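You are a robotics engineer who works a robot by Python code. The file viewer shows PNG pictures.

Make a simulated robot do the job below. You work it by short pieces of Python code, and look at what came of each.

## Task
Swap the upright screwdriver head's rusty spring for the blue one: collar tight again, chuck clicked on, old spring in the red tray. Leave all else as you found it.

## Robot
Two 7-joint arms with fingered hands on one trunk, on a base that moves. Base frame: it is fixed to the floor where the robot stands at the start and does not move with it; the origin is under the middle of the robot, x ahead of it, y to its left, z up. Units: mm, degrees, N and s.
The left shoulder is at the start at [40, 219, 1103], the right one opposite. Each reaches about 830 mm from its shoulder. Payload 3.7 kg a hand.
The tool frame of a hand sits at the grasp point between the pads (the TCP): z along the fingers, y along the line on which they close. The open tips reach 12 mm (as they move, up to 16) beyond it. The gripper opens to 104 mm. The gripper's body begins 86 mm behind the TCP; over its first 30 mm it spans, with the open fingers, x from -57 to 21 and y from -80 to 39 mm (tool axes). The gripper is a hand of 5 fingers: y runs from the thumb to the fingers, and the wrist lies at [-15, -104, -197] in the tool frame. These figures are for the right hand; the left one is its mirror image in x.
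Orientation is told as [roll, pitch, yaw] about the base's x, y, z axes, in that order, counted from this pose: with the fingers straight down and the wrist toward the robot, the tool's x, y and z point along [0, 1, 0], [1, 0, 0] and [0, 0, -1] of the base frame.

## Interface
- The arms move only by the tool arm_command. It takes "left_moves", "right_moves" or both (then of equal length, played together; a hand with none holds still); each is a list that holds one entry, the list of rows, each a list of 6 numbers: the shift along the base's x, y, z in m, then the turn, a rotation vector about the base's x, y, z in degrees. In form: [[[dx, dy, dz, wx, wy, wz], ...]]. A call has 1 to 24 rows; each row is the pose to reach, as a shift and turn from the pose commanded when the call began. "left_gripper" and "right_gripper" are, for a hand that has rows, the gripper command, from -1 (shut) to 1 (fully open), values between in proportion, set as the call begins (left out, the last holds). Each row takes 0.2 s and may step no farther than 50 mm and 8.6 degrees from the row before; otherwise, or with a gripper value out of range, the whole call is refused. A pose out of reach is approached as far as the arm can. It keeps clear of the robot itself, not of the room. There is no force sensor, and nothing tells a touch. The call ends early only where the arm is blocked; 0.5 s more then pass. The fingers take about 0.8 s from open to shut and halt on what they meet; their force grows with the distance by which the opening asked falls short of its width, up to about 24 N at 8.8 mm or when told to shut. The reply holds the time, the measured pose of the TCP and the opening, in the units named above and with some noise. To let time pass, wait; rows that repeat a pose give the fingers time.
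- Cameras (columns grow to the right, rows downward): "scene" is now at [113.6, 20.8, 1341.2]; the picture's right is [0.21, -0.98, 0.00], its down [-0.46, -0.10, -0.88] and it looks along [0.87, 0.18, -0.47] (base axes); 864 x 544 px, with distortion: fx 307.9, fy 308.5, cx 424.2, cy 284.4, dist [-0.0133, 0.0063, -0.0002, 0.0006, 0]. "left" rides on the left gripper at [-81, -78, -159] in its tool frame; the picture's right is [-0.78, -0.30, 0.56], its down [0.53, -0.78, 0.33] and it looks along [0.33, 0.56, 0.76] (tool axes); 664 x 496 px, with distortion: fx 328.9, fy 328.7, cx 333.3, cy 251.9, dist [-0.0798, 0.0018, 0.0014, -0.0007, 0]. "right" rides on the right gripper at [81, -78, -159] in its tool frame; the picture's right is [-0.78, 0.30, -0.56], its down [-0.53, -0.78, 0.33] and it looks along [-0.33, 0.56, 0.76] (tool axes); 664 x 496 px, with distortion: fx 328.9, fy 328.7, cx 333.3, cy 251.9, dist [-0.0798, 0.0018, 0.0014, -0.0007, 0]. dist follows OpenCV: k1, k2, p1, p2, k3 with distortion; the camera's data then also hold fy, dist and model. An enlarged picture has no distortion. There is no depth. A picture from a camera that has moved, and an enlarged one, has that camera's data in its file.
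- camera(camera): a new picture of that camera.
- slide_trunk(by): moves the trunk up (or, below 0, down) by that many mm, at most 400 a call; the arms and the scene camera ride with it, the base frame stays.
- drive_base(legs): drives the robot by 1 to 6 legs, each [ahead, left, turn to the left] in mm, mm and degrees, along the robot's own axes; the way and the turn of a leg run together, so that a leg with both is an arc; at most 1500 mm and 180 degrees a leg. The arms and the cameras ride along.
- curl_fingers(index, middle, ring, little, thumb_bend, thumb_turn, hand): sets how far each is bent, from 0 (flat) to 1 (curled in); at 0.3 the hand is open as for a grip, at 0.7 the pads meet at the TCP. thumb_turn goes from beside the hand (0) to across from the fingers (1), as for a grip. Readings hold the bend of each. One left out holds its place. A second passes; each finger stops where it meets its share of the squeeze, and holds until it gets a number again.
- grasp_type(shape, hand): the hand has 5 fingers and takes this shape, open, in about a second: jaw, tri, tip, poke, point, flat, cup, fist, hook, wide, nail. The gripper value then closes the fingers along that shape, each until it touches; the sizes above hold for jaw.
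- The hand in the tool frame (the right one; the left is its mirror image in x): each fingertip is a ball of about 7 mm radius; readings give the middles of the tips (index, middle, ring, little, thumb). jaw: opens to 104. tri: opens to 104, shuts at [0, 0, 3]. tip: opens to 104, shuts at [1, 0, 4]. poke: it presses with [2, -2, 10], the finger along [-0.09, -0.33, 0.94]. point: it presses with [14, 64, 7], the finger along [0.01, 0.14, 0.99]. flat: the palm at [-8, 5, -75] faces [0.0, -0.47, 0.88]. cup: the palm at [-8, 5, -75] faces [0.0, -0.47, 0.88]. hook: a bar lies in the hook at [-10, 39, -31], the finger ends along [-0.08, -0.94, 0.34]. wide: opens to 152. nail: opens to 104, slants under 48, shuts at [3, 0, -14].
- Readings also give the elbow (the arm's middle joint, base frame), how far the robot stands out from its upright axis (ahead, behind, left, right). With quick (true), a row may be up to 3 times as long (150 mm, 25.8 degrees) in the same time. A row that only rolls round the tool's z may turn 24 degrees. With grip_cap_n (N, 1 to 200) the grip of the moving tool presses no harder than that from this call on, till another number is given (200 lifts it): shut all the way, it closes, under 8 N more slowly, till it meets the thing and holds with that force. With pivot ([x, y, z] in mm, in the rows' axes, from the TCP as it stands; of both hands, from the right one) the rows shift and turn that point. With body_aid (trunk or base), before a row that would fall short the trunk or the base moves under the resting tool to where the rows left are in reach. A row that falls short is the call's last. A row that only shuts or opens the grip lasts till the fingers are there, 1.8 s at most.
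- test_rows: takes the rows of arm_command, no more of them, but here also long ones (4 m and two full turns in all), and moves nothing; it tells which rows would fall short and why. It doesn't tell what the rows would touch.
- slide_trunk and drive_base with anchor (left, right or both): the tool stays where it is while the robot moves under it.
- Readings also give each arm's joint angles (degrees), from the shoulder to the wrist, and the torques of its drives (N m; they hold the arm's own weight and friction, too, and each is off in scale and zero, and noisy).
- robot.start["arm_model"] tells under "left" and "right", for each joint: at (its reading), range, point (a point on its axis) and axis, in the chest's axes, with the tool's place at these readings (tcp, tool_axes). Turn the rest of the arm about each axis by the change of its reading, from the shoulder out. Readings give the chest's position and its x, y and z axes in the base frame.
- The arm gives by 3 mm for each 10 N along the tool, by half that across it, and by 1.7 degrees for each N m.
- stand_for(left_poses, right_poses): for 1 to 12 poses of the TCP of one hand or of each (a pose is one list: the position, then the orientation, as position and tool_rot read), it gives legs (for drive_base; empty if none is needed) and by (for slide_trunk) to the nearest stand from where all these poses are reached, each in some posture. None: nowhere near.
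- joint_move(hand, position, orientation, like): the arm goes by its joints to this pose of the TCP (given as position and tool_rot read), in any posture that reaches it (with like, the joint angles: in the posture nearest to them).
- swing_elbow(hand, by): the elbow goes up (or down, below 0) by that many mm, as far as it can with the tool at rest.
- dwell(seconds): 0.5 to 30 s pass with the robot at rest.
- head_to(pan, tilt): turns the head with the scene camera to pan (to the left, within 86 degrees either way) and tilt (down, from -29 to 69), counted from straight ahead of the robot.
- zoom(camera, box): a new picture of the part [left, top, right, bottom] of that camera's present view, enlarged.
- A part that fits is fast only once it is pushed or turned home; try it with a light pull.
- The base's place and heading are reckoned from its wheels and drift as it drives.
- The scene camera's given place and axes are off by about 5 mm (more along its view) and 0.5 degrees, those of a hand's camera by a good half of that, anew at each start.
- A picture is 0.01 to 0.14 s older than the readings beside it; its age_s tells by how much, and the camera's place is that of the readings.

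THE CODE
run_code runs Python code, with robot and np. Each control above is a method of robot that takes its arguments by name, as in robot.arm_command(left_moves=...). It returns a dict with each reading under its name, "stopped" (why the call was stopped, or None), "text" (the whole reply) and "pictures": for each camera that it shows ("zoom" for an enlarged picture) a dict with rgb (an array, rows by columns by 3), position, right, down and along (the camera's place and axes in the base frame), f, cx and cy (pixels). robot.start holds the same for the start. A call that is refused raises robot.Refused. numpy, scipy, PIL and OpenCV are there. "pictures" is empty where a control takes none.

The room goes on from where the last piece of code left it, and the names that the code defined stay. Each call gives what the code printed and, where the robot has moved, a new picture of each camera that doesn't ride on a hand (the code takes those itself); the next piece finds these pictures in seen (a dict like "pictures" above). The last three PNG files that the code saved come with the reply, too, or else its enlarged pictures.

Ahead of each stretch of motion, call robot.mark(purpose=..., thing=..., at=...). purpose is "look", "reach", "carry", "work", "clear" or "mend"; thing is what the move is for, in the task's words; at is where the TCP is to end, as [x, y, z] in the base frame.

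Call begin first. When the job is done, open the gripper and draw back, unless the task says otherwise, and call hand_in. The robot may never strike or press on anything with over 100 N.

Request:
begin()

```text
The code runs in /workdir/runs/start0.
clock: 0.0
left_position: [447.5, 321.8, 1121.7]
left_tool_rot: [0.0, 0.2, 0.0]
left_gripper_width: 103.7
left_shape: jaw
left_bend: [0.3, 0.3, 0.3, 0.3, 0.3, 0.97]
left_fingertips: [[-6.0, 57.9, 3.0], [10.5, 59.2, 3.8], [27.7, 60.2, -0.6], [42.8, 57.1, -19.2], [0.3, -59.5, 2.8]]
left_joint angles: [89.3, 62.2, -43.6, 108.6, 77.6, -106.3, 37.7]
left_joint torques: [11.37, -0.18, 4.46, 0.07, -0.47, 0.65, 0.02]
left_elbow: [199.3, 491.0, 1116.3]
right_position: [405.0, -131.2, 1132.7]
right_tool_rot: [0.1, 0.0, 0.0]
right_gripper_width: 103.8
right_shape: jaw
right_bend: [0.3, 0.3, 0.3, 0.3, 0.3, 0.97]
right_fingertips: [[6.2, 57.8, 3.6], [-11.5, 58.9, 3.6], [-28.3, 59.0, 0.3], [-43.4, 57.0, -19.3], [-0.2, -58.6, 1.9]]
right_joint angles: [-15.3, 146.7, 48.8, 117.3, 112.1, -61.7, 67.0]
right_joint torques: [7.83, 2.39, 2.82, -4.84, -0.66, 0.22, 0.07]
right_elbow: [127.2, -378.8, 1362.8]
trunk travel left (down, up): [-341.0, 131.0]
robot x, y, heading: [-2.1, -0.8, -0.1]
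stands out: [523.0, 379.0, 571.0, 455.0]
chest position: [0.9, 0.7, 1103.6]
chest axes: [[1.0, 0.0, -0.001], [0.0, 1.0, -0.0009], [0.001, 0.0009, 1.0]]
head pan, tilt: [12.0, 27.8]
at 0 s; pictures: scene
```

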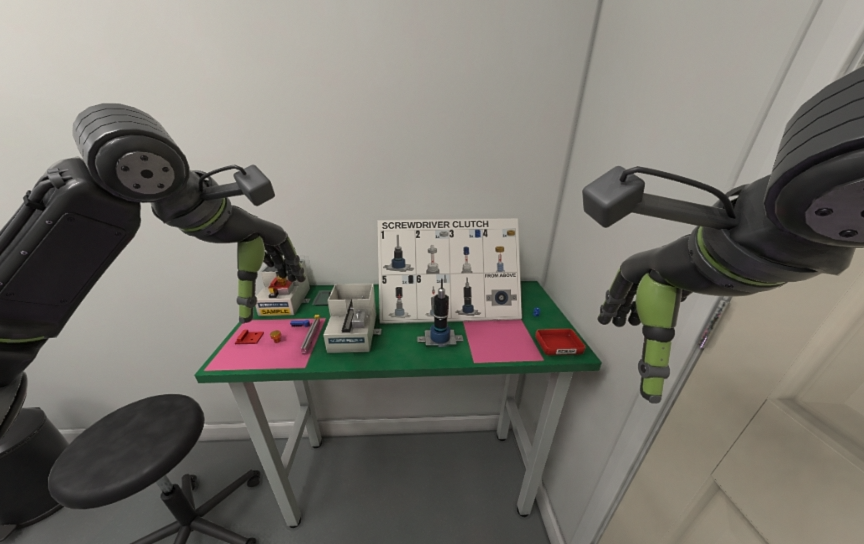

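```python
from PIL import Image
import json
def save(p,name):
    Image.fromarray(p['rgb']).save(name)
r=robot.zoom(camera='scene',box=[370,210,530,330]); save(r['pictures']['zoom'],'a.png')
print({k:v for k,v in r['pictures']['zoom'].items() if k!='rgb'}, r['pictures']['zoom']['rgb'].shape)
r=robot.zoom(camera='scene',box=[200,260,400,385]); save(r['pictures']['zoom'],'b.png')
r=robot.zoom(camera='scene',box=[400,260,600,385]); save(r['pictures']['zoom'],'c.png')
print(robot.start.keys())
print(robot.start['arm_model'])
```

```text
{'position': array([ 113.6,   20.8, 1341.2]), 'right': array([ 2.075e-01, -9.782e-01,  7.000e-04]), 'down': array([-0.4566, -0.0975, -0.8843]), 'along': array([ 0.8651,  0.1832, -0.4669]), 'f': 1396.6, 'cx': 314.8, 'cy': 337.3, 'age_s': 0.044} (544, 864, 3)
dict_keys(['stopped', 'text', 'clock', 'left_position', 'left_tool_rot', 'left_gripper_width', 'left_shape', 'left_bend', 'left_fingertips', 'left_joint angles', 'left_joint torques', 'left_elbow', 'right_position', 'right_tool_rot', 'right_gripper_width', 'right_shape', 'right_bend', 'right_fingertips', 'right_joint angles', 'right_joint torques', 'right_elbow', 'trunk travel left (down, up)', 'robot x, y, heading', 'stands out', 'chest position', 'chest axes', 'head pan, tilt', 'pictures', 'arm_model'])
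{'left': {'at': [89.3, 62.22, -43.59, 108.61, 77.61, -106.29, 37.75], 'range': [[-66.0, 170.0], [-23.0, 147.0], [-147.0, 147.0], [2.0, 144.0], [-164.0, 164.0], [-115.0, 115.0], [-172.0, 172.0]], 'point': [[38.9, 149.6, 0.8], [38.9, 218.2, 0.8], [83.3, 302.4, 0.4], [199.1, 492.4, 13.7], [252.9, 452.0, 82.0], [339.9, 335.1, 217.6], [373.0, 335.1, 173.7]], 'axis': [[0.0, -1.0, -0.0009], [0.0113, -0.0009, 0.9999], [-0.466, -0.8848, 0.0045], [0.633, -0.3369, -0.697], [-0.4371, 0.5875, -0.681], [-0.4883, -0.7909, -0.3689], [-0.6024, -0.0004, 0.7982]], 'slides': [False, False, False, False, False, False, False], 'tcp': [444.5, 320.1, 20.5], 'tool_axes': [[-0.0005, 1.0, 0.0002], [1.0, 0.0005, 0.0007], [0.0007, 0.0002, -1.0]]}, 'right': {'at': [-15.31, 146.67, 48.83, 117.33, 112.07, -61.68, 67.05], 'range': [[-66.0, 170.0], [-23.0, 147.0], [-147.0, 147.0], [2.0, 144.0], [-164.0, 164.0], [-115.0, 115.0], [-172.0, 172.0]], 'point': [[38.9, -151.6, 0.5], [38.9, -220.1, 0.4], [59.9, -272.5, 77.1], [123.6, -382.0, 260.5], [186.8, -310.0, 261.1], [298.3, -148.5, 227.5], [331.4, -148.4, 183.6]], 'axis': [[0.0, -1.0, -0.0009], [-0.9647, -0.0002, 0.2632], [0.2199, -0.5501, 0.8056], [-0.6311, 0.5495, 0.5475], [0.5599, 0.8112, -0.1688], [0.7346, -0.3918, 0.5539], [0.6029, 0.0026, -0.7978]], 'slides': [False, False, False, False, False, False, False], 'tcp': [403.0, -132.9, 30.4], 'tool_axes': [[0.0, 1.0, 0.0033], [1.0, 0.0, 0.0014], [0.0014, 0.0033, -1.0]]}}
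at 0 s; pictures: a.png, b.png, c.png
```

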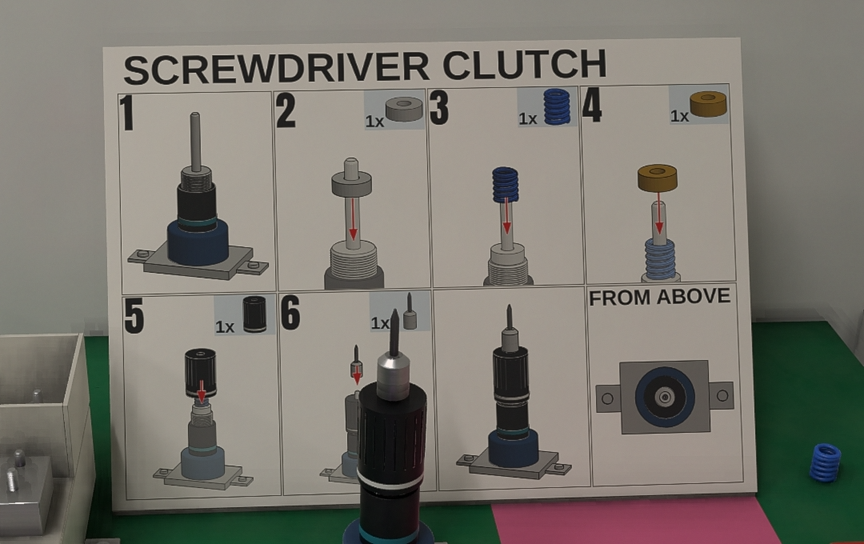

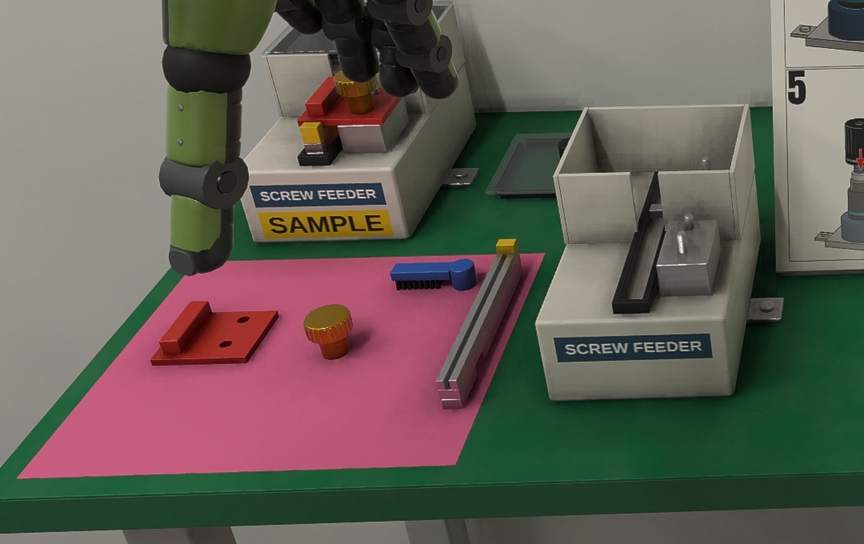

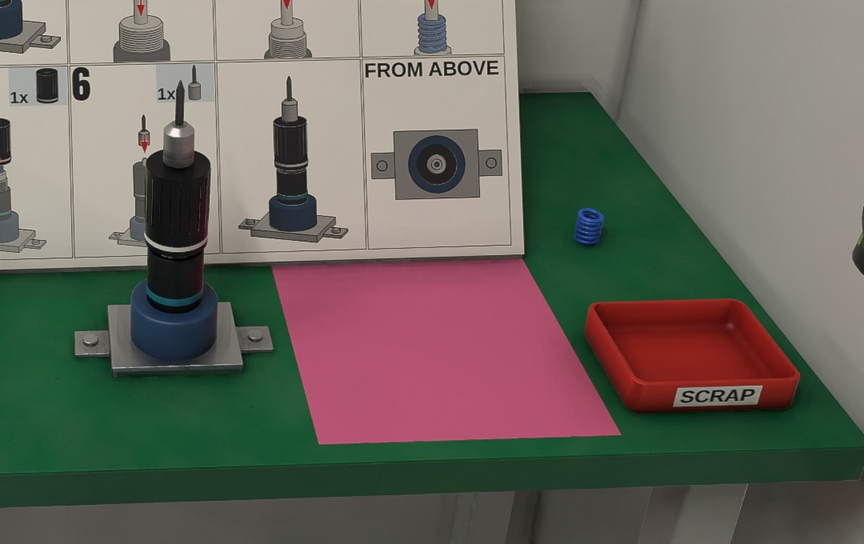

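```python
r=robot.zoom(camera='scene',box=[375,225,455,275]); save(r['pictures']['zoom'],'a.png')
r=robot.zoom(camera='scene',box=[375,268,455,325]); save(r['pictures']['zoom'],'b.png')
r=robot.zoom(camera='scene',box=[400,270,490,355]); save(r['pictures']['zoom'],'c.png')
```

```text
at 0 s; pictures: a.png, b.png, c.png
```

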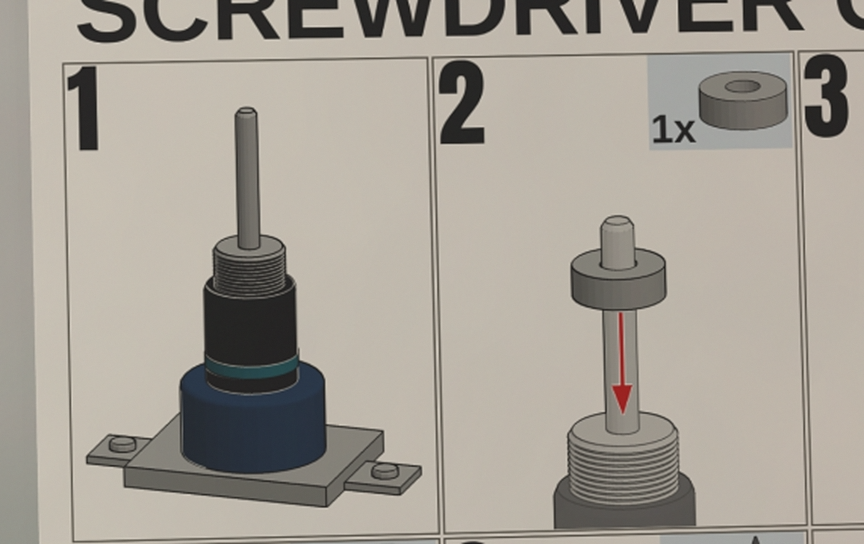

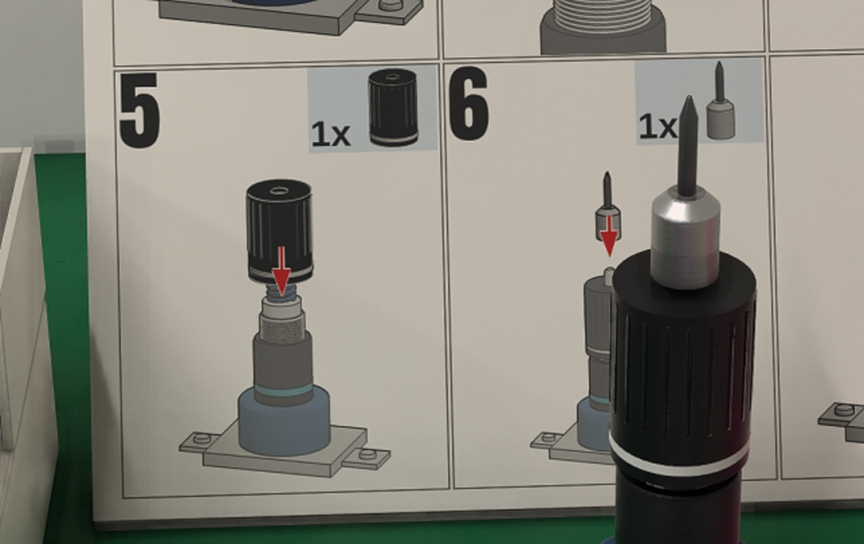

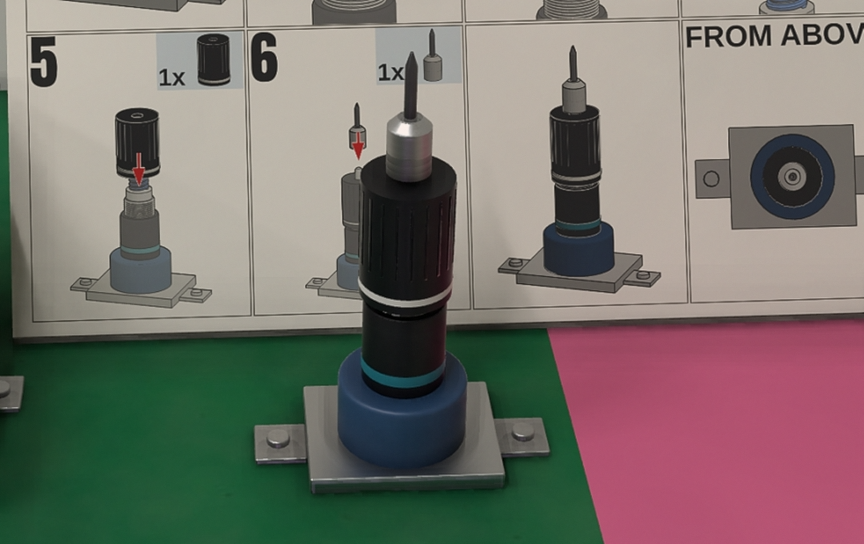

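```python
pl=robot.camera(camera='left')['pictures']['left']; save(pl,'a.png')
pr=robot.camera(camera='right')['pictures']['right']; save(pr,'b.png')
ps=robot.camera(camera='scene')['pictures']['scene']
for p in (pl,pr,ps): print({k:v for k,v in p.items() if k!='rgb'})
r=robot.zoom(camera='scene',box=[440,225,525,280]); save(r['pictures']['zoom'],'c.png')
```

```text
{'position': array([ 368.5,  241.2, 1279. ]), 'right': array([-0.2959, -0.7781, -0.554 ]), 'down': array([-0.7781,  0.5328, -0.3327]), 'along': array([ 0.554 ,  0.3327, -0.7631]), 'f': 328.9, 'cx': 333.3, 'cy': 251.9, 'fy': 328.7, 'dist': array([-0.0798,  0.0018,  0.0014, -0.0007,  0.    ]), 'model': 'radial', 'age_s': 0.021}
{'position': array([ 326.5,  -51.1, 1290.8]), 'right': array([ 0.2961, -0.7775,  0.5548]), 'down': array([-0.7766, -0.5341, -0.334 ]), 'along': array([ 0.556 , -0.332 , -0.7621]), 'f': 328.9, 'cx': 333.3, 'cy': 251.9, 'fy': 328.7, 'dist': array([-0.0798,  0.0018,  0.0014, -0.0007,  0.    ]), 'model': 'radial', 'age_s': 0.04}
{'position': array([ 113.6,   20.8, 1341.2]), 'right': array([ 2.075e-01, -9.782e-01,  7.000e-04]), 'down': array([-0.4566, -0.0975, -0.8843]), 'along': array([ 0.8651,  0.1832, -0.4669]), 'f': 307.9, 'cx': 424.2, 'cy': 284.4, 'fy': 308.5, 'dist': array([-0.0133,  0.0063, -0.0002,  0.0006,  0.    ]), 'model': 'radial', 'age_s': 0.044}
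at 0 s; pictures: a.png, b.png, c.png
```

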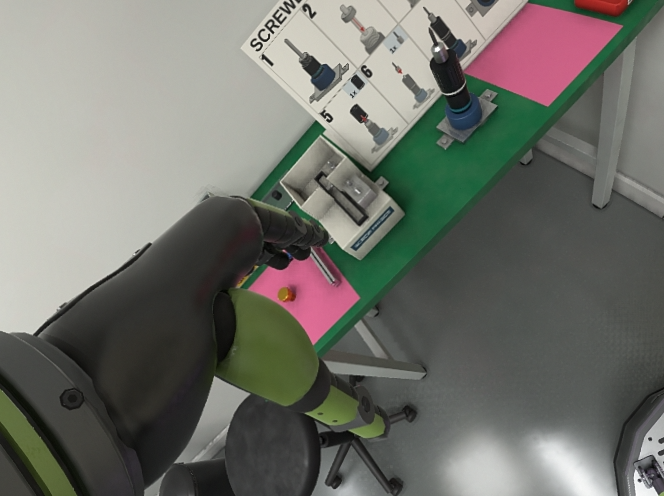

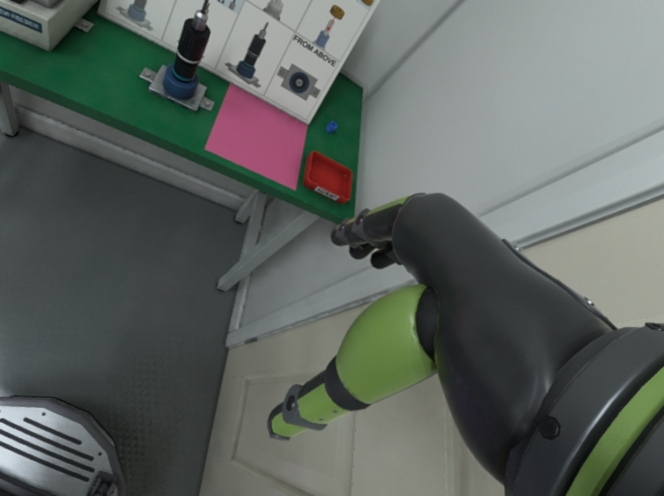

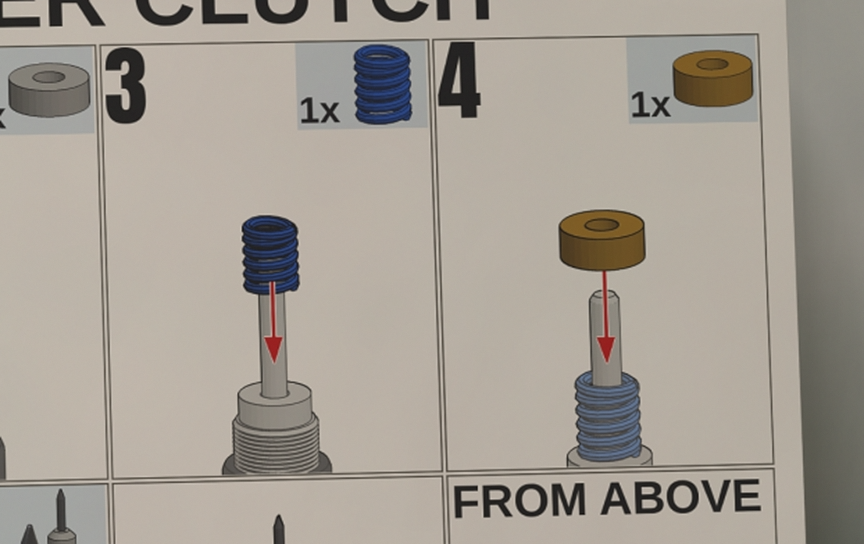

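```python
import cv2
from scipy.spatial.transform import Rotation as Rot
np.set_printoptions(precision=1,suppress=True,linewidth=150)
def Kmat(p): return np.array([[p['f'],0,p['cx']],[0,p.get('fy',p['f']),p['cy']],[0,0,1.]])
def Rcam(p): return np.array([p['right'],p['down'],p['along']],float)
def ray(p,uv):
    d=p.get('dist',None)
    x=cv2.undistortPoints(np.array([[uv]],float),Kmat(p),np.array(d,float) if d is not None else None)[0,0]
    v=Rcam(p).T@np.array([x[0],x[1],1]); return np.array(p['position'],float),v/np.linalg.norm(v)
def proj(p,X):
    X=np.atleast_2d(np.array(X,float)); c=(X-p['position'])@Rcam(p).T
    d=p.get('dist',None)
    uv,_=cv2.projectPoints(c,np.zeros(3),np.zeros(3),Kmat(p),np.array(d,float) if d is not None else np.zeros(5))
    return uv[:,0,:].squeeze()
def tri(*obs):
    A=np.zeros((3,3));b=np.zeros(3);rs=[]
    for p,uv in obs:
        o,v=ray(p,uv);M=np.eye(3)-np.outer(v,v);A+=M;b+=M@o;rs.append((o,M))
    X=np.linalg.solve(A,b)
    return X,[round(float(np.linalg.norm(M@(X-o))),1) for o,M in rs]
def onz(p,uv,z):
    o,v=ray(p,uv); return o+v*(z-o[2])/v[2]
def zoom(cam,box,name=None):
    p=robot.zoom(camera=cam,box=[int(b) for b in box])['pictures']['zoom']
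    if name: save(p,name)
    return p
zl=zoom('left',[400,10,560,160],'a.png')
zr=zoom('right',[120,0,260,120],'b.png')
zr2=zoom('right',[190,70,380,230],'c.png')
zs=zoom('scene',[400,270,490,355])
zs2=zoom('scene',[400,260,600,385])
```

```text
at 0 s; pictures: a.png, b.png, c.png
```

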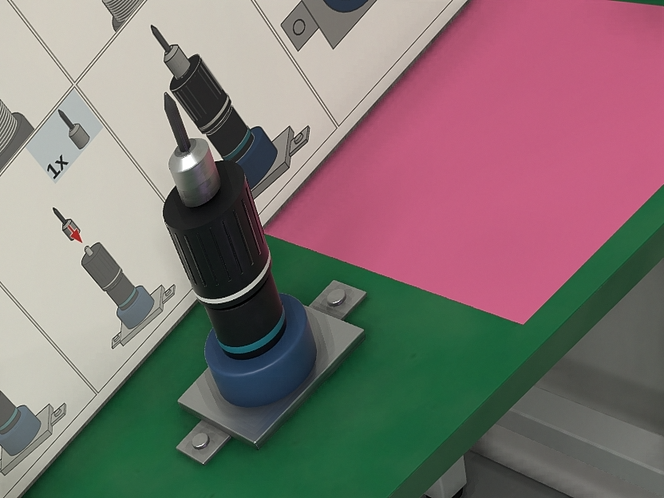

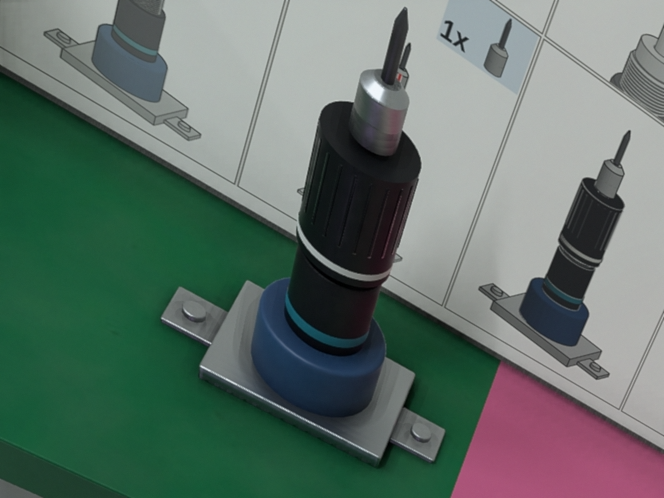

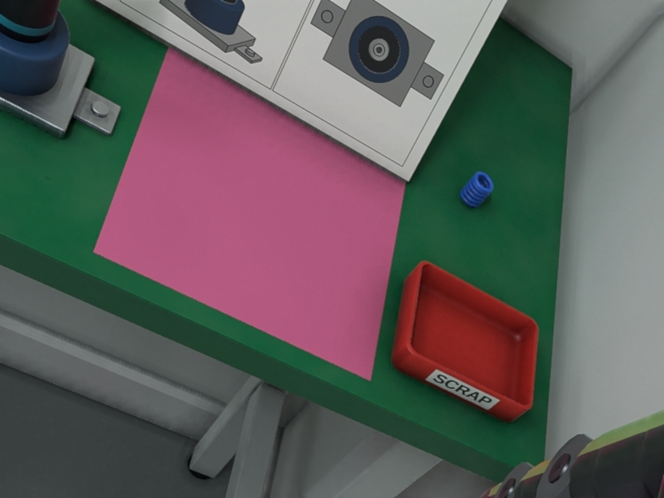

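```python
print('tip',tri((zl,(166,92)),(zr,(405,7)),(zs,(413,51))))
print('boltL',tri((zl,(201,439)),(zr,(194,309)),(zs,(278,436))))
print('boltR',tri((zl,(336,295)),(zr,(422,431)),(zs,(523,429))))
print('mat FL',tri((zl,(524,324)),(zr2,(94,251)),(zs2,(319,444))))
print('mat FR',tri((zr2,(371,380)),(zs2,(621,434))))
print('spring top',tri((zr2,(484,180)),(zs2,(590,214))))
print('board BR',tri((zr2,(409,181)),(zs2,(524,255))))
print('tray FR',tri((zr2,(530,408)),(zs2,(798,378))))
print('tray BL',tri((zr2,(422,262)),(zs2,(591,303))))
print('table BR',tri((zr2,(572,68)),(zs2,(591,93))))
print('board TL', tri((pl,(241,49)),(ps,(377,220))))
print('chuck top',tri((zl,(184,147)),(zr,(388,82)),(zs,(410,118))))
print('collar top',tri((zl,(204,197)),(zr,(371,141)),(zs,(409,175))))
```

```text
tip (array([ 774.1,  123.1, 1004.4]), [2.8, 4.6, 6.8])
boltL (array([757.4, 172.7, 827. ]), [3.5, 4.2, 7.0])
boltR (array([786.2,  72.6, 824.8]), [2.8, 4.7, 6.6])
mat FL (array([699.1,  26.4, 820.4]), [2.6, 4.3, 6.3])
mat FR (array([ 707.9, -135. ,  854.4]), [2.5, 2.5])
spring top (array([ 872.4, -130.9,  891.3]), [2.0, 2.0])
board BR (array([851.6, -92.7, 868.6]), [1.9, 1.9])
tray FR (array([ 751.9, -229. ,  872.7]), [2.8, 2.8])
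tray BL (array([ 774.8, -121.3,  890.5]), [1.9, 1.9])
table BR (array([1042.5, -149.3,  894.1]), [1.9, 1.9])
board TL (array([1004.7,  361.2, 1066.9]), [3.3, 3.3])
chuck top (array([776. , 123.4, 974.7]), [2.7, 4.7, 6.4])
collar top (array([773.1, 123.2, 949.9]), [3.3, 4.2, 7.2])
at 0 s; pictures: none, as the robot has not moved
```

```python
print('tip LR',tri((zl,(166,92)),(zr,(405,7))))
print('boltL',tri((zl,(201,439)),(zr,(194,309))))
print('boltR',tri((zl,(336,295)),(zr,(422,431))))
print('mat FL',tri((zl,(524,324)),(zr2,(94,251))))
for zt in (815,830):
  print(zt)
  for n,p,uv in [('matFL s',zs2,(319,444)),('matFL r',zr2,(94,251)),('matFL l',zl,(524,324)),('matFR s',zs2,(621,434)),('matFR r',zr2,(371,380)),('spring s',zs2,(588,240)),('spring r',zr2,(471,199)),('tableBR s',zs2,(591,93)),('tableBR r',zr2,(572,68)),('tableFR s',ps,(601,361)),('tableFL s',ps,(195,374)),('boardBR',zs2,(524,258)),('boardBL',ps,(381,323))]:
    print('  ',n,onz(p,uv,zt))
for n,p,uv in [('legFR',ps,(524,515)),('legFL',ps,(293,526)),('legBL',ps,(316,446)),('legBR',ps,(502,439)),('wall floor',ps,(556,540)),('wall floor r',pr,(226,347)),('wall floor r2',pr,(200,490)),('stool wheel',ps,(252,485)),('stool wheel2',ps,(245,543)),('base r',pr,(120,470)),('base r2',pr,(70,410))]:
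    print(n,onz(p,uv,0))
print('stool',onz(ps,(203,415),500),onz(ps,(130,490),500), tri((ps,(128,447)),(pl,(272,450))))
print(zs['f'])
a=zoom('scene',[480,330,700,544],'a.png')
```

```text
tip LR (array([ 771.9,  126.5, 1004.3]), [1.3, 1.3])
boltL (array([757. , 176.2, 825.2]), [1.4, 1.4])
boltR (array([784.8,  75.7, 824. ]), [1.9, 1.9])
mat FL (array([697.8,  29.4, 819.8]), [1.6, 1.6])
815
   matFL s [709.5  20.8 815. ]
   matFL r [699.6  30.2 815. ]
   matFL l [703.2  26.6 815. ]
   matFR s [ 754.4 -150.   815. ]
   matFR r [ 743.6 -140.2  815. ]
   spring s [ 962.3 -153.2  815. ]
   spring r [ 950.5 -142.3  815. ]
   tableBR s [1203.2 -180.6  815. ]
   tableBR r [1188.3 -167.4  815. ]
   tableFR s [ 780.6 -289.2  815. ]
   tableFL s [530.9 664.5 815. ]
   boardBR [ 929.2 -106.9  815. ]
   boardBL [822.9 301.7 815. ]
830
   matFL s [692.5  20.8 830. ]
   matFL r [687.8  27.6 830. ]
   matFL l [692.4  33.6 830. ]
   matFR s [ 736.1 -145.1  830. ]
   matFR r [ 730.4 -137.4  830. ]
   spring s [ 938.1 -148.2  830. ]
   spring r [ 930.8 -139.5  830. ]
   tableBR s [1172.2 -174.9  830. ]
   tableBR r [1161.2 -163.8  830. ]
   tableFR s [ 761.6 -280.3  830. ]
   tableFL s [519.  646.2 830. ]
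   boardBR [ 905.9 -103.2  830. ]
   boardBL [802.7 293.6 830. ]
legFR [ 811.9 -226.5    0. ]
legFL [592.  627.1   0. ]
legBL [906.4 707.5   0. ]
legBR [1126.  -146.5    0. ]
wall floor [ 752.3 -334.6    0. ]
wall floor r [ 611.4 -337.3    0. ]
wall floor r2 [ 154.5 -470.1   -0. ]
stool wheel [688.8 880.5   0. ]
stool wheel2 [508.  766.4   0. ]
base r [ 133.8 -208.7    0. ]
base r2 [231.7   7.4   0. ]
stool [631.5 867.3 500. ] [397.5 861.  500. ] (array([477.1, 947.9, 533.1]), [3.3, 3.3])
1971.1
at 0 s; pictures: a.png
```

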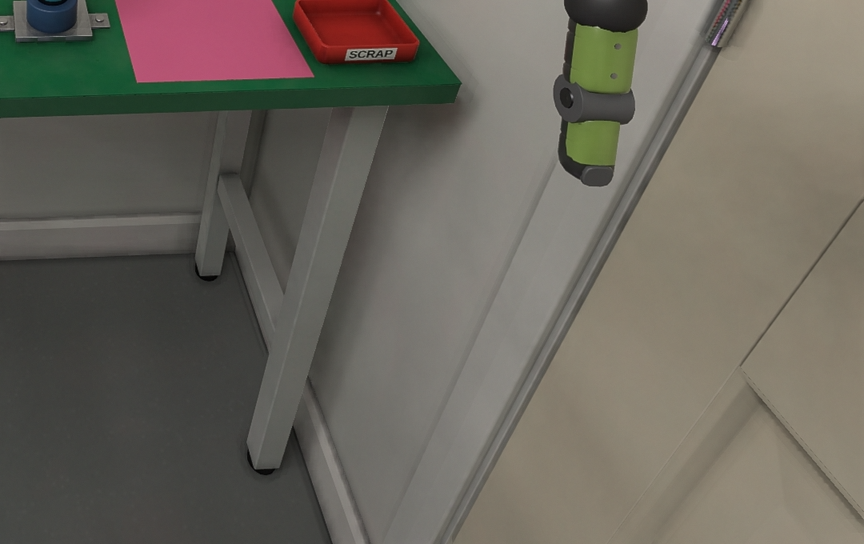

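```python
AM=robot.start['arm_model']
R0=np.array([[0,1,0],[1,0,0],[0,0,-1.]]).T
def toolR(rpy): return Rot.from_euler('xyz',rpy,degrees=True).as_matrix()@R0
def fk(h,q):
    m=AM[h];R=np.eye(3);t=np.zeros(3);pts=[];axs=[]
    for i in range(7):
        a=np.array(m['axis'][i]);a=a/np.linalg.norm(a);p=np.array(m['point'][i])
        pts.append(R@p+t);axs.append(R@a)
        Ri=Rot.from_rotvec(a*np.radians(q[i]-m['at'][i])).as_matrix()
        t=R@(p-Ri@p)+t;R=R@Ri
    return R@np.array(m['tcp'])+t,R@np.array(m['tool_axes']).T,np.array(pts),np.array(axs)
def jac(h,q):
    p,R,pts,axs=fk(h,q)
    return np.vstack([np.cross(axs,p-pts).T,axs.T*200]),p,R,pts
def ik(h,pos,Rt,q0,it=60,null=None):
    q=np.array(q0,float);rg=np.array(AM[h]['range'])
    for k in range(it):
        J,p,R,pts=jac(h,q)
        e=np.r_[pos-p,Rot.from_matrix(Rt@R.T).as_rotvec()*200]
        n=np.linalg.norm(e)
        if n<0.3 and (null is None or k>6): break
        if n>80:e*=80/n
        W=np.ones(7)
        for _ in range(3):
            Jw=J*W
            dq=W*(Jw.T@np.linalg.solve(Jw@Jw.T+25*np.eye(6),e))
            qn=q+np.degrees(dq)
            bad=((qn<rg[:,0])|(qn>rg[:,1]))&(W>0)
            if not bad.any():break
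            W[bad]=0
        if null is not None and k<6:
            N=np.eye(7)-np.linalg.pinv(J)@J
            qn=qn+N@null(q)
        q=np.clip(qn,rg[:,0],rg[:,1])
    p,R,pts,_=fk(h,q)
    err=np.linalg.norm(np.r_[pos-p,Rot.from_matrix(Rt@R.T).as_rotvec()*200])
    return q,err,pts
print(fk('right',robot.start['right_joint angles'])[2])
def Rz(a): return Rot.from_euler('z',a,degrees=True).as_matrix()
TH=14.6
def uv(p): return Rz(-TH)@np.array(p,float)
def xy(p): return Rz(TH)@np.array(p,float)
def limnull(h):
    rg=np.array(AM[h]['range']);mid=rg.mean(1);half=(rg[:,1]-rg[:,0])/2
    return lambda q:-4*((q-mid)/half)**3
def tochest(st,p): # st=(x,y,heading,chest z)
    return Rz(-st[2])@(np.array(p,float)-[st[0],st[1],st[3]])
def fromchest(st,p): return (Rz(st[2])@np.array(p,float).T).T+[st[0],st[1],st[3]]
def sweep(h,st,P,q0,yaws):
    q=q0;out=[]
    for y in yaws:
        q,err,pts=ik(h,tochest(st,P),toolR([0,0,y-st[2]]),q,null=limnull(h))
        if err>2:break
        out.append((y,q.copy(),uv(fromchest(st,pts[3]))))
    return out
S=np.array([772,126,935.])
for st in [(300,220,0,1103),(300,220,0,1200),(330,220,14,1200),(280,260,0,1200),(330,300,-10,1200)]:
    q,err,pts=ik('right',tochest(st,S),toolR([0,0,20-st[2]]),robot.start['right_joint angles'],null=limnull('right'))
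    a=sweep('right',st,S,q,range(20,260,10));b=sweep('right',st,S,q,range(20,-200,-10))
    print(st,uv([st[0],st[1],0]),'yaw range',b[-1][0],a[-1][0])
    for o in (b[::-1]+a)[::4]:print('   ',o)
```

```text
[[  38.9 -151.6    0.5]
 [  38.9 -220.1    0.4]
 [  59.9 -272.5   77.1]
 [ 123.6 -381.9  260.6]
 [ 186.8 -309.9  261.2]
 [ 298.4 -148.5  227.6]
 [ 331.5 -148.4  183.6]]
(300, 220, 0, 1103) [345.8 137.3   0. ] yaw range 0 100
    (0, array([-63.2, 147. ,  64.7, 118.2,  66.4, -67.9,  91.8]), array([ 530.2, -301.1, 1220.1]))
    (30, array([-52.1, 144.9,  48.6, 116.3,  77.3, -36.6,  58.1]), array([ 497.7, -305.5, 1257.7]))
    (70, array([-64. , 138.8,  60.1, 102.6, 121.8, -39.7, -24.5]), array([ 500.5, -332.8, 1204.1]))
Traceback (most recent call last):
  File "code7", line 61, in <module>
    print(st,uv([st[0],st[1],0]),'yaw range',b[-1][0],a[-1][0])
                                             ~^^^^
IndexError: list index out of range
at 0 s; pictures: none, as the robot has not moved
```

```python
def unit(v): v=np.array(v,float);return v/np.linalg.norm(v)
def rotv(a,deg): return Rot.from_rotvec(unit(a)*np.radians(deg)).as_matrix()
def sub1(w,p,q):
    p=p-w*(w@p);q=q-w*(w@q);return np.degrees(np.arctan2(w@np.cross(p,q),p@q))
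def three(a1,a2,a3,R):
    p=a3;q=R@a3;c=a1@a2
    al=(c*(a2@p)-a1@q)/(c*c-1);be=(c*(a1@q)-a2@p)/(c*c-1)
    n=np.cross(a1,a2);g2=(1-al*al-be*be-2*al*be*c)/(n@n)
    if g2<0:return []
    o=[]
    for g in (np.sqrt(g2),-np.sqrt(g2)):
        z=al*a1+be*a2+g*n
        t2=sub1(a2,p,z);t1=sub1(a1,z,q)
        Rr=(rotv(a1,t1)@rotv(a2,t2)).T@R
        v=unit(np.cross(a3,[.3,.5,.8]))
        o.append((t1,t2,sub1(a3,v,Rr@v)))
    return o
wrap=lambda a:(np.array(a)+180)%360-180
class Arm:
    def __init__(s,h):
        m=AM[h];s.ax=[unit(a) for a in m['axis']];s.pt=np.array(m['point']);s.at=np.array(m['at']);s.rg=np.array(m['range'])
        s.S=s.pt[1];s.W=s.pt[5];s.E=s.pt[3];s.T=np.array(m['tcp']);s.R=np.array(m['tool_axes']).T
        s.wt=s.R.T@(s.W-s.T)
        s.q4=np.linspace(2,144,143)
        s.d=np.array([np.linalg.norm(rotv(s.ax[3],q-s.at[3])@(s.W-s.E)+s.E-s.S) for q in s.q4])
    def sols(s,P,Rt,psis):
        W=P+Rt@s.wt;d=np.linalg.norm(W-s.S);i0=np.argmax(s.d)
        if d>s.d.max() or d<s.d[-1]:return [[] for _ in psis]
        q4=np.interp(-d,-s.d[i0:],s.q4[i0:]);R4=rotv(s.ax[3],q4-s.at[3])
        w0=unit(R4@(s.W-s.E)+s.E-s.S);e0=s.E-s.S;e0p=unit(e0-w0*(w0@e0))
        F0=np.array([w0,e0p,np.cross(w0,e0p)]).T
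        w=unit(W-s.S);dn=unit(np.array([0,0,-1.])+w*w[2]);out=[]
        for ps_ in psis:
            e=rotv(w,ps_*(1 if s.S[1]>0 else -1))@dn
            Rs=np.array([w,e,np.cross(w,e)]).T@F0.T
            Rw=(Rs@R4).T@Rt@s.R.T;o=[]
            for a in three(*s.ax[:3],Rs):
                qa=wrap(s.at[:3]+a)
                if (qa<s.rg[:3,0]).any() or (qa>s.rg[:3,1]).any():continue
                for b in three(*s.ax[4:],Rw):
                    q=np.r_[qa,q4,wrap(s.at[4:]+b)]
                    mg=min((q-s.rg[:,0]).min(),(s.rg[:,1]-q).min())
                    if mg>0:o.append((q,mg,s.S+Rs@e0))
            out.append(o)
        return out
ARM={h:Arm(h) for h in('left','right')}
def fmap(h,st,P,yaws,psis=range(0,181,10),rp=(0,0)):
    print('      '+' '.join('%4d'%p for p in psis))
    for y in yaws:
        so=ARM[h].sols(tochest(st,P),Rz(-st[2])@toolR([rp[0],rp[1],y]),psis)
        line='%5d '%y
        for o in so:
            c=''
            for q,mg,E in o:
                v=uv(fromchest(st,E))[1]
                ch='a' if q[5]<0 else 'b'
                if mg>8:ch=ch.upper()
                if v<-400: ch='w'
                c+=ch
            line+='%4s '%(c or '.')
        print(line)
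for st in [(300,220,0,1103),(250,220,0,1200),(260,260,14,1200)]:
    print(st);fmap('right',st,S,range(-120,241,20))
```

```text
(300, 220, 0, 1103)
         0   10   20   30   40   50   60   70   80   90  100  110  120  130  140  150  160  170  180
 -120    .    .    .    .    .    .    .    .    .    .    .    .    b    b   aB   ab    .    .    . 
 -100    .    .    .    .    .    .    .    .    .    .    .    .   ab   AB   AB   AB   ab    .    . 
  -80    .    .    .    .    .    .    .    .    .    .    .   ab   AB   AB   AB   AB   ab    .    . 
  -60    .    .    .    .    .    .    .    .    .    .   ab   AB   AB   AB   AB   AB   ab    .    . 
  -40    .    .    .    .    .    .    .    .    .   ab   AB   AB   AB   AB   AB   AB   ab    .    . 
  -20    .    .    .    .    .    .    .   ab   ab   AB   AB   AB   AB   AB   AB   ab    .    .    . 
    0    .    .    .    .    .   ab   AB   AB   AB   AB   AB   AB   AB   AB   AB   ab    .    .    . 
   20    .    .    .   ab   AB   AB   AB   AB   AB   AB   AB ABab ABab   AB   ab    .    .    .    . 
   40    .    .    a    A   Ab   AB   AB   AB   AB   AB   AB ABab ABab   AB    .    .    .    .    . 
   60    .    .   ab   Ab    A    A    A    A    A    A    A   Aa Abab abab    .    .    .    .    . 
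   80    .    .   ab   AB   AB   AB   AB   AB   AB   AB   AB   AB ABab   aB    .    .    .    .    . 
  100    .    .    .   ab   AB   AB   AB   AB   AB   AB   AB   AB   AB   aB    b    .    .    .    . 
  120    .    .    .    .   ab   AB   AB   AB   AB   AB   AB   AB   AB    B    b    .    .    .    . 
  140    .    .    .    .    .    .   ab   AB   AB   AB   AB   AB   AB   aB    b    .    .    .    . 
  160    .    .    .    .    .    .    .    .   ab   ab   AB   AB   AB   aB    B    .    .    .    . 
  180    .    .    .    .    .    .    .    .    .    .   ab   ab   AB   AB   aB    b    .    .    . 
  200    .    .    .    .    .    .    .    .    .    .    .    .   ab   ab   AB   ab    .    .    . 
  220    .    .    .    .    .    .    .    .    .    .    .    .   ab    b    B    b    .    .    . 
  240    .    .    .    .    .    .    .    .    .    .    .    .    b    b   aB   ab    .    .    . 
(250, 220, 0, 1200)
         0   10   20   30   40   50   60   70   80   90  100  110  120  130  140  150  160  170  180
 -120    .    .    .    .    .    .    .    .    .    .    .   ab   ab   aB   AB   ab    .    .    . 
 -100    .    .    .    .    .    .    .    .    .    .   ab   ab   AB   AB   AB   ab    .    .    . 
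  -80    .    .    .    .    .    .    .    .    .   ab   ab   AB   AB   AB   AB   ab    .    .    . 
  -60    .    .    .    .    .    .    .    .   ab   ab   AB   AB   AB   AB   AB   ab    .    .    . 
  -40   ab   ab    .    .    .    .   ab   ab   AB   AB   AB   AB   AB   AB   AB   ab    .    .    . 
  -20   AB   Ab    a    a    a   Ab   AB   AB   AB   AB   AB   AB   AB   AB   ab    .    .    .    . 
    0    A    A    A    A   Ab   AB   AB   AB   AB   AB   AB   AB   AB   AB   ab    .    .    .    . 
   20    A    A   Ab   AB   AB   AB   AB   AB   AB   AB   AB   AB   AB   AB   ab    .    .    .    . 
   40   Ab   AB   Ab    A    A    A   Ab   AB   AB   AB   AB   AB   AB   AB   ab    .    .    .    . 
   60   AB   AB   AB   AB   AB   AB   Ab   Ab   Ab   Ab   Ab   Ab   AB   AB    .    .    .    .    . 
   80   ab   AB   AB   AB   AB   AB   AB   AB   AB   AB   AB   AB   AB   aB    b    .    .    .    . 
  100    .   ab   ab   AB   AB   AB   AB   AB   AB   AB   AB   AB   AB   aB    b    .    .    .    . 
  120    .    .    .   ab   AB   AB   AB   AB   AB   AB   AB   AB   AB   aB    b    .    .    .    . 
  140    .    .    .    .    .   ab   ab   AB   AB   AB   AB   AB   AB   aB    b    .    .    .    . 
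  160    .    .    .    .    .    .    .   ab   ab   ab   AB   AB   AB   AB   ab    .    .    .    . 
  180    .    .    .    .    .    .    .    .    .    .    .   ab   ab   ab   ab    .    .    .    . 
  200    .    .    .    .    .    .    .    .    .    .    .    .    b    b    b    .    .    .    . 
  220    .    .    .    .    .    .    .    .    .    .    .    b    b    b    b    .    .    .    . 
  240    .    .    .    .    .    .    .    .    .    .    .   ab   ab   aB   AB   ab    .    .    . 
(260, 260, 14, 1200)
         0   10   20   30   40   50   60   70   80   90  100  110  120  130  140  150  160  170  180
 -120    .    .    .    .    .    .    .    .    .    .    b    b    B    B    b    .    .    .    . 
 -100    .    .    .    .    .    .    .    .    .    .   ab   aB   aB   aB   ab    .    .    .    . 
  -80    .    .    .    .    .    .    .    .    .    .   ab   AB   AB   AB   ab    .    .    .    . 
  -60    .    .    .    .    .    .    .    .    .   ab   AB   AB   AB   AB   ab    .    .    .    . 
  -40    .    .    .    .    .    .    .    .   ab   AB   AB   AB   AB   ab    .    .    .    .    . 
  -20   ab    a    a    a    a   ab   ab   AB   AB   AB   AB   AB ABab abab    .    .    .    .    . 
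    0    A    A    A    A   Ab   AB   AB   AB   AB   AB   AB   AB abab   AB   ab    .    .    .    . 
   20    A    A    A   Ab   AB   AB   AB   AB   AB   AB   AB   AB abAB   AB   ab    .    .    .    . 
   40   ab   AB   Ab    A    A    A   Ab   AB   AB   AB   AB   AB   AB   AB   AB    a    .    .    . 
   60   ab   ab   AB   AB   AB   AB   Ab   Ab   Ab   Ab   Ab   Ab abAb   AB   aB   ab    .    .    . 
   80    .   ab   ab   AB   AB   AB   AB   AB   AB   AB   AB   AB abab   AB    B    b    .    .    . 
  100    .    .    .   ab   AB   AB   AB   AB   AB   AB   AB   AB   AB   ab    B    b    .    .    . 
  120    .    .    .    .   ab   AB   AB   AB   AB   AB   AB   AB   AB   ab    b    .    .    .    . 
  140    .    .    .    .    .   ab   ab   AB   AB   AB   AB   AB   AB   ab    .    .    .    .    . 
  160    .    .    .    .    .    .    .   ab   ab   AB   AB   AB   AB   AB    .    .    .    .    . 
  180    .    .    .    .    .    .    .    .    .   ab   AB   AB   AB   AB   ab    .    .    .    . 
  200    .    .    .    .    .    .    .    .    .    .   ab   AB   AB   AB   ab    .    .    .    . 
  220    .    .    .    .    .    .    .    .    .    .   ab   ab   aB   aB    b    .    .    .    . 
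  240    .    .    .    .    .    .    .    .    .    .    b    b    B    B    b    .    .    .    .
at 0 s; pictures: none, as the robot has not moved
```

```python
st=(270,230,5,1170)
print(uv([st[0],st[1],0]))
for psi in (60,100,125):
  print('psi',psi)
  for y in range(-60,181,20):
    for q,mg,E in ARM['right'].sols(tochest(st,S),Rz(-st[2])@toolR([0,0,y]),[psi])[0]:
        if q[5]<0: print(y,q,round(mg),uv(fromchest(st,E)))
for n,P in [('blue',[941,-143,838]),('tray',xy([735,-395,860])),('mat',xy([740,-230,860]))]:
    print(n);fmap('right',st,np.array(P,float),range(-40,81,20))
print('left');fmap('left',st,S,range(-120,21,20))
```

```text
[319.3 154.5   0. ]
psi 60
-20 [  57.4   31.   -58.1  113.6   28.7 -110.9   80.3] 4 [ 535.1 -255.9 1028.1]
0 [ 54.3  36.6 -53.9 116.6  33.8 -97.7  62.1] 17 [ 510.  -279.6 1025.7]
20 [ 51.7  41.1 -49.5 115.8  43.5 -85.2  41.2] 28 [ 489.1 -297.  1026.3]
40 [ 51.   43.5 -46.5 111.5  57.2 -76.5  17.2] 33 [ 479.  -306.3 1029.9]
60 [ 52.7  43.6 -46.1 104.2  72.7 -74.1  -8.6] 40 [ 482.8 -307.4 1036.3]
80 [ 56.5  41.4 -47.9  94.9  86.4 -78.  -33.5] 37 [ 499.  -300.5 1045. ]
100 [ 61.2  37.3 -50.8  84.6  95.7 -86.5 -55.6] 28 [ 523.3 -285.4 1055.4]
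120 [ 65.7  31.7 -53.9  74.  100.2 -97.4 -75.4] 18 [ 550.6 -262.8 1066.9]
140 [  69.5   25.4  -56.6   64.3  100.2 -108.7  -94. ] 6 [ 576.  -234.6 1078. ]
psi 100
-60 [  94.1   23.9 -102.3   98.8   67.9 -107.2  138. ] 8 [ 595.9 -227.5 1187.5]
-40 [  94.8   29.6 -103.1  107.4   59.8  -99.   122.9] 16 [ 578.5 -254.1 1189.8]
-20 [  95.5   36.2 -104.1  113.6   53.7  -87.8  106.4] 27 [ 555.4 -282.6 1191.3]
0 [  96.3   42.9 -105.2  116.6   51.4  -73.6   87.7] 27 [ 528.6 -308.7 1191.9]
20 [  96.9   48.4 -106.   115.8   55.6  -58.3   64.9] 28 [ 504.4 -327.7 1191.8]
40 [  97.    51.4 -106.3  111.5   69.9  -45.8   34.3] 33 [ 490.4 -337.1 1190.8]
60 [  96.5   51.4 -105.8  104.2   93.9  -41.8   -4.2] 40 [ 490.9 -336.9 1189. ]
80 [  95.4   48.4 -104.7   94.9  115.9  -48.2  -39.9] 42 [ 504.9 -327.7 1186.3]
100 [  94.    43.2 -103.4   84.6  128.   -60.8  -66.3] 36 [ 528.1 -309.7 1183. ]
120 [  92.8   36.5 -102.4   74.   132.7  -75.2  -86.3] 31 [ 554.9 -284.  1179.2]
140 [  91.8   29.2 -101.6   64.3  132.4  -89.2 -103.8] 26 [ 580.3 -252.6 1175.5]
160 [  91.1   22.4 -101.2   56.7  128.4 -101.1 -120.4] 14 [ 600.5 -220.2 1172.4]
180 [  90.8   16.9 -101.    52.8  121.6 -110.  -136.9] 5 [ 613.6 -192.9 1170.8]
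psi 125
-60 [ 111.8   16.4 -125.7   98.8   84.1  -88.1  142.7] 21 [ 595.6 -190.5 1274.4]
-40 [ 114.1   21.2 -127.4  107.4   73.7  -79.9  131.1] 20 [ 580.2 -214.5 1282.7]
-20 [ 116.5   26.9 -130.1  113.6   64.1  -69.2  117.8] 17 [ 560.6 -241.3 1288.2]
0 [ 118.8   32.7 -133.6  116.6   57.3  -55.6  101.9] 13 [ 538.3 -267.3 1290.6]
20 [ 120.6   37.6 -137.   115.8   57.2  -39.9   80.9] 10 [ 518.1 -287.7 1290. ]
20 [-59.4 142.4  43.  115.8  57.2 -39.9  80.9] 5 [ 518.1 -287.7 1290. ]
40 [ 121.1   40.5 -139.1  111.5   73.6  -25.5   45.8] 8 [ 506.5 -299.5 1286.4]
40 [-58.9 139.5  40.9 111.5  73.6 -25.5  45.8] 7 [ 506.5 -299.5 1286.4]
60 [ 119.6   41.1 -139.1  104.2  117.4  -22.1  -14.6] 8 [ 507.5 -302.  1279.7]
60 [-60.4 138.9  40.9 104.2 117.4 -22.1 -14.6] 6 [ 507.5 -302.  1279.7]
80 [ 116.4   39.2 -137.1   94.9  146.8  -33.8  -59.1] 10 [ 520.3 -295.5 1270.3]
80 [-63.6 140.8  42.9  94.9 146.8 -33.8 -59.1] 2 [ 520.3 -295.5 1270.3]
100 [ 112.3   35.3 -134.2   84.6  155.6  -50.   -82.8] 8 [ 541.2 -280.5 1258.7]
120 [ 108.2   29.9 -131.3   74.   156.8  -66.2  -99.8] 7 [ 565.2 -257.8 1245.9]
140 [ 104.7   23.8 -129.    64.3  154.3  -80.9 -114.8] 10 [ 588.  -229.5 1233.4]
160 [ 102.1   17.7 -127.3   56.7  149.1  -93.  -129.7] 15 [ 605.9 -199.6 1223.1]
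180 [ 100.8   12.6 -126.2   52.8  141.7 -101.4 -144.9] 14 [ 617.3 -173.5 1217.7]
blue
         0   10   20   30   40   50   60   70   80   90  100  110  120  130  140  150  160  170  180
  -40   Ab    A    A    A    A   Ab   AB   AB   AB   AB   AB   AB   AB   AB   ab    .    .    .    . 
  -20    A    A    A   Ab   Ab   AB   AB   AB   AB   AB   AB   AB   AB   AB    .    .    .    .    . 
    0    A   Ab   Ab    A    A    A   Ab   Ab   Ab   AB   AB   AB   AB   AB    .    .    .    .    . 
   20   AB   AB   AB   AB   AB   AB   AB   AB   AB   AB   AB   AB   AB   AB    b    .    .    .    . 
   40   AB   AB   AB   AB   AB   AB   AB   AB   AB   AB   AB   AB   AB    B    B    .    .    .    . 
   60    .    .    .    .    .    .    .    .    .    .    .    .    .    .    .    .    .    .    . 
   80    .    .    .    .    .    .    .    .    .    .    .    .    .    .    .    .    .    .    . 
tray
         0   10   20   30   40   50   60   70   80   90  100  110  120  130  140  150  160  170  180
  -40    A    A    A    A    A   Ab   AB   AB   AB   AB   AB   AB   ab   ab   AB   AB   ab    .    . 
  -20    A    A   Ab   Ab   AB   AB   AB   AB   AB   AB   AB   AB abab   AB   AB   AB   ab    a    . 
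    0   Ab   AB   Ab    A    A    A   Ab   Ab   AB   AB   AB   AB   ab   AB   AB   AB   AB   ab    . 
   20   AB   AB   AB   AB   AB   AB   AB   Ab   Ab   Ab   Ab   AB abab   AB   aB   aB   AB   ab   ab 
   40   AB   AB   AB   AB   AB   AB   AB   AB   AB   AB   AB   AB   AB    .    b    b   ab   ab   ab 
   60   ab   AB   AB   AB   AB   AB   AB   AB   AB   AB   AB   AB   AB    b    .    .    .    .    . 
   80   ab   ab   AB   AB   AB   AB   AB   AB   AB   AB   AB   AB   AB   aB    b    .    .    .    . 
mat
         0   10   20   30   40   50   60   70   80   90  100  110  120  130  140  150  160  170  180
  -40   Ab   Ab    A    A    A    A   Ab   AB   AB   AB   AB   AB   AB abab   ab    .    .    .    . 
  -20    A    A    A    A    A   Ab   AB   AB   AB   AB   AB   AB   ab   ab   ab    .    .    .    . 
    0    A    A   Ab   Ab   AB   AB   AB   AB   AB   AB   AB   AB   ab   ab   AB   ab    .    .    . 
   20   Ab   AB   Ab    A    A   Ab   Ab   AB   AB   AB   AB   AB abab   AB   AB    a    .    .    . 
   40   AB   AB   AB   AB   AB   AB   Ab   Ab    A    A    A    A    a   ab   AB   AB   ab    .    . 
   60   ab   AB   AB   AB   AB   AB   AB   AB   AB   AB   AB   AB   ab   ab    b   aB   ab    .    . 
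   80    .   ab   ab   AB   AB   AB   AB   AB   AB   AB   AB   AB   AB    .    b    b   ab    .    . 
left
         0   10   20   30   40   50   60   70   80   90  100  110  120  130  140  150  160  170  180
 -120    .    .   ab   ab   ab   ab   ab   ab   AB   AB   AB   ab   ab    b    b    b    .    .    . 
 -100    .   ab   ab   AB   AB   AB   AB   AB   AB   AB   AB   AB   AB   aB    B    b    .    .    . 
  -80    .   ab   AB   AB   AB   AB   AB   AB   AB   AB   AB   AB   AB   AB    B    b    .    .    . 
  -60    .   ab   Ab   Ab    A    A    A    A   Ab   Ab   Ab   Ab   Ab    A    A   ab    .    .    . 
  -40    .    a    A   Ab   AB   AB   AB   AB   AB   AB   AB   AB   AB   AB   AB   AB   ab    .    . 
  -20    .    a    a    A   Ab   AB   AB   AB   AB   AB   AB   AB   AB   AB   AB   ab   ab    .    . 
    0    .    .    a    a    A   Ab   AB   AB   AB   AB   AB   AB   AB   AB   ab   ab    .    .    . 
   20    .    .    .    a    a    a   AB   AB   AB   AB   AB   AB   ab   ab   ab    .    .    .    .
at 0 s; pictures: none, as the robot has not moved
```

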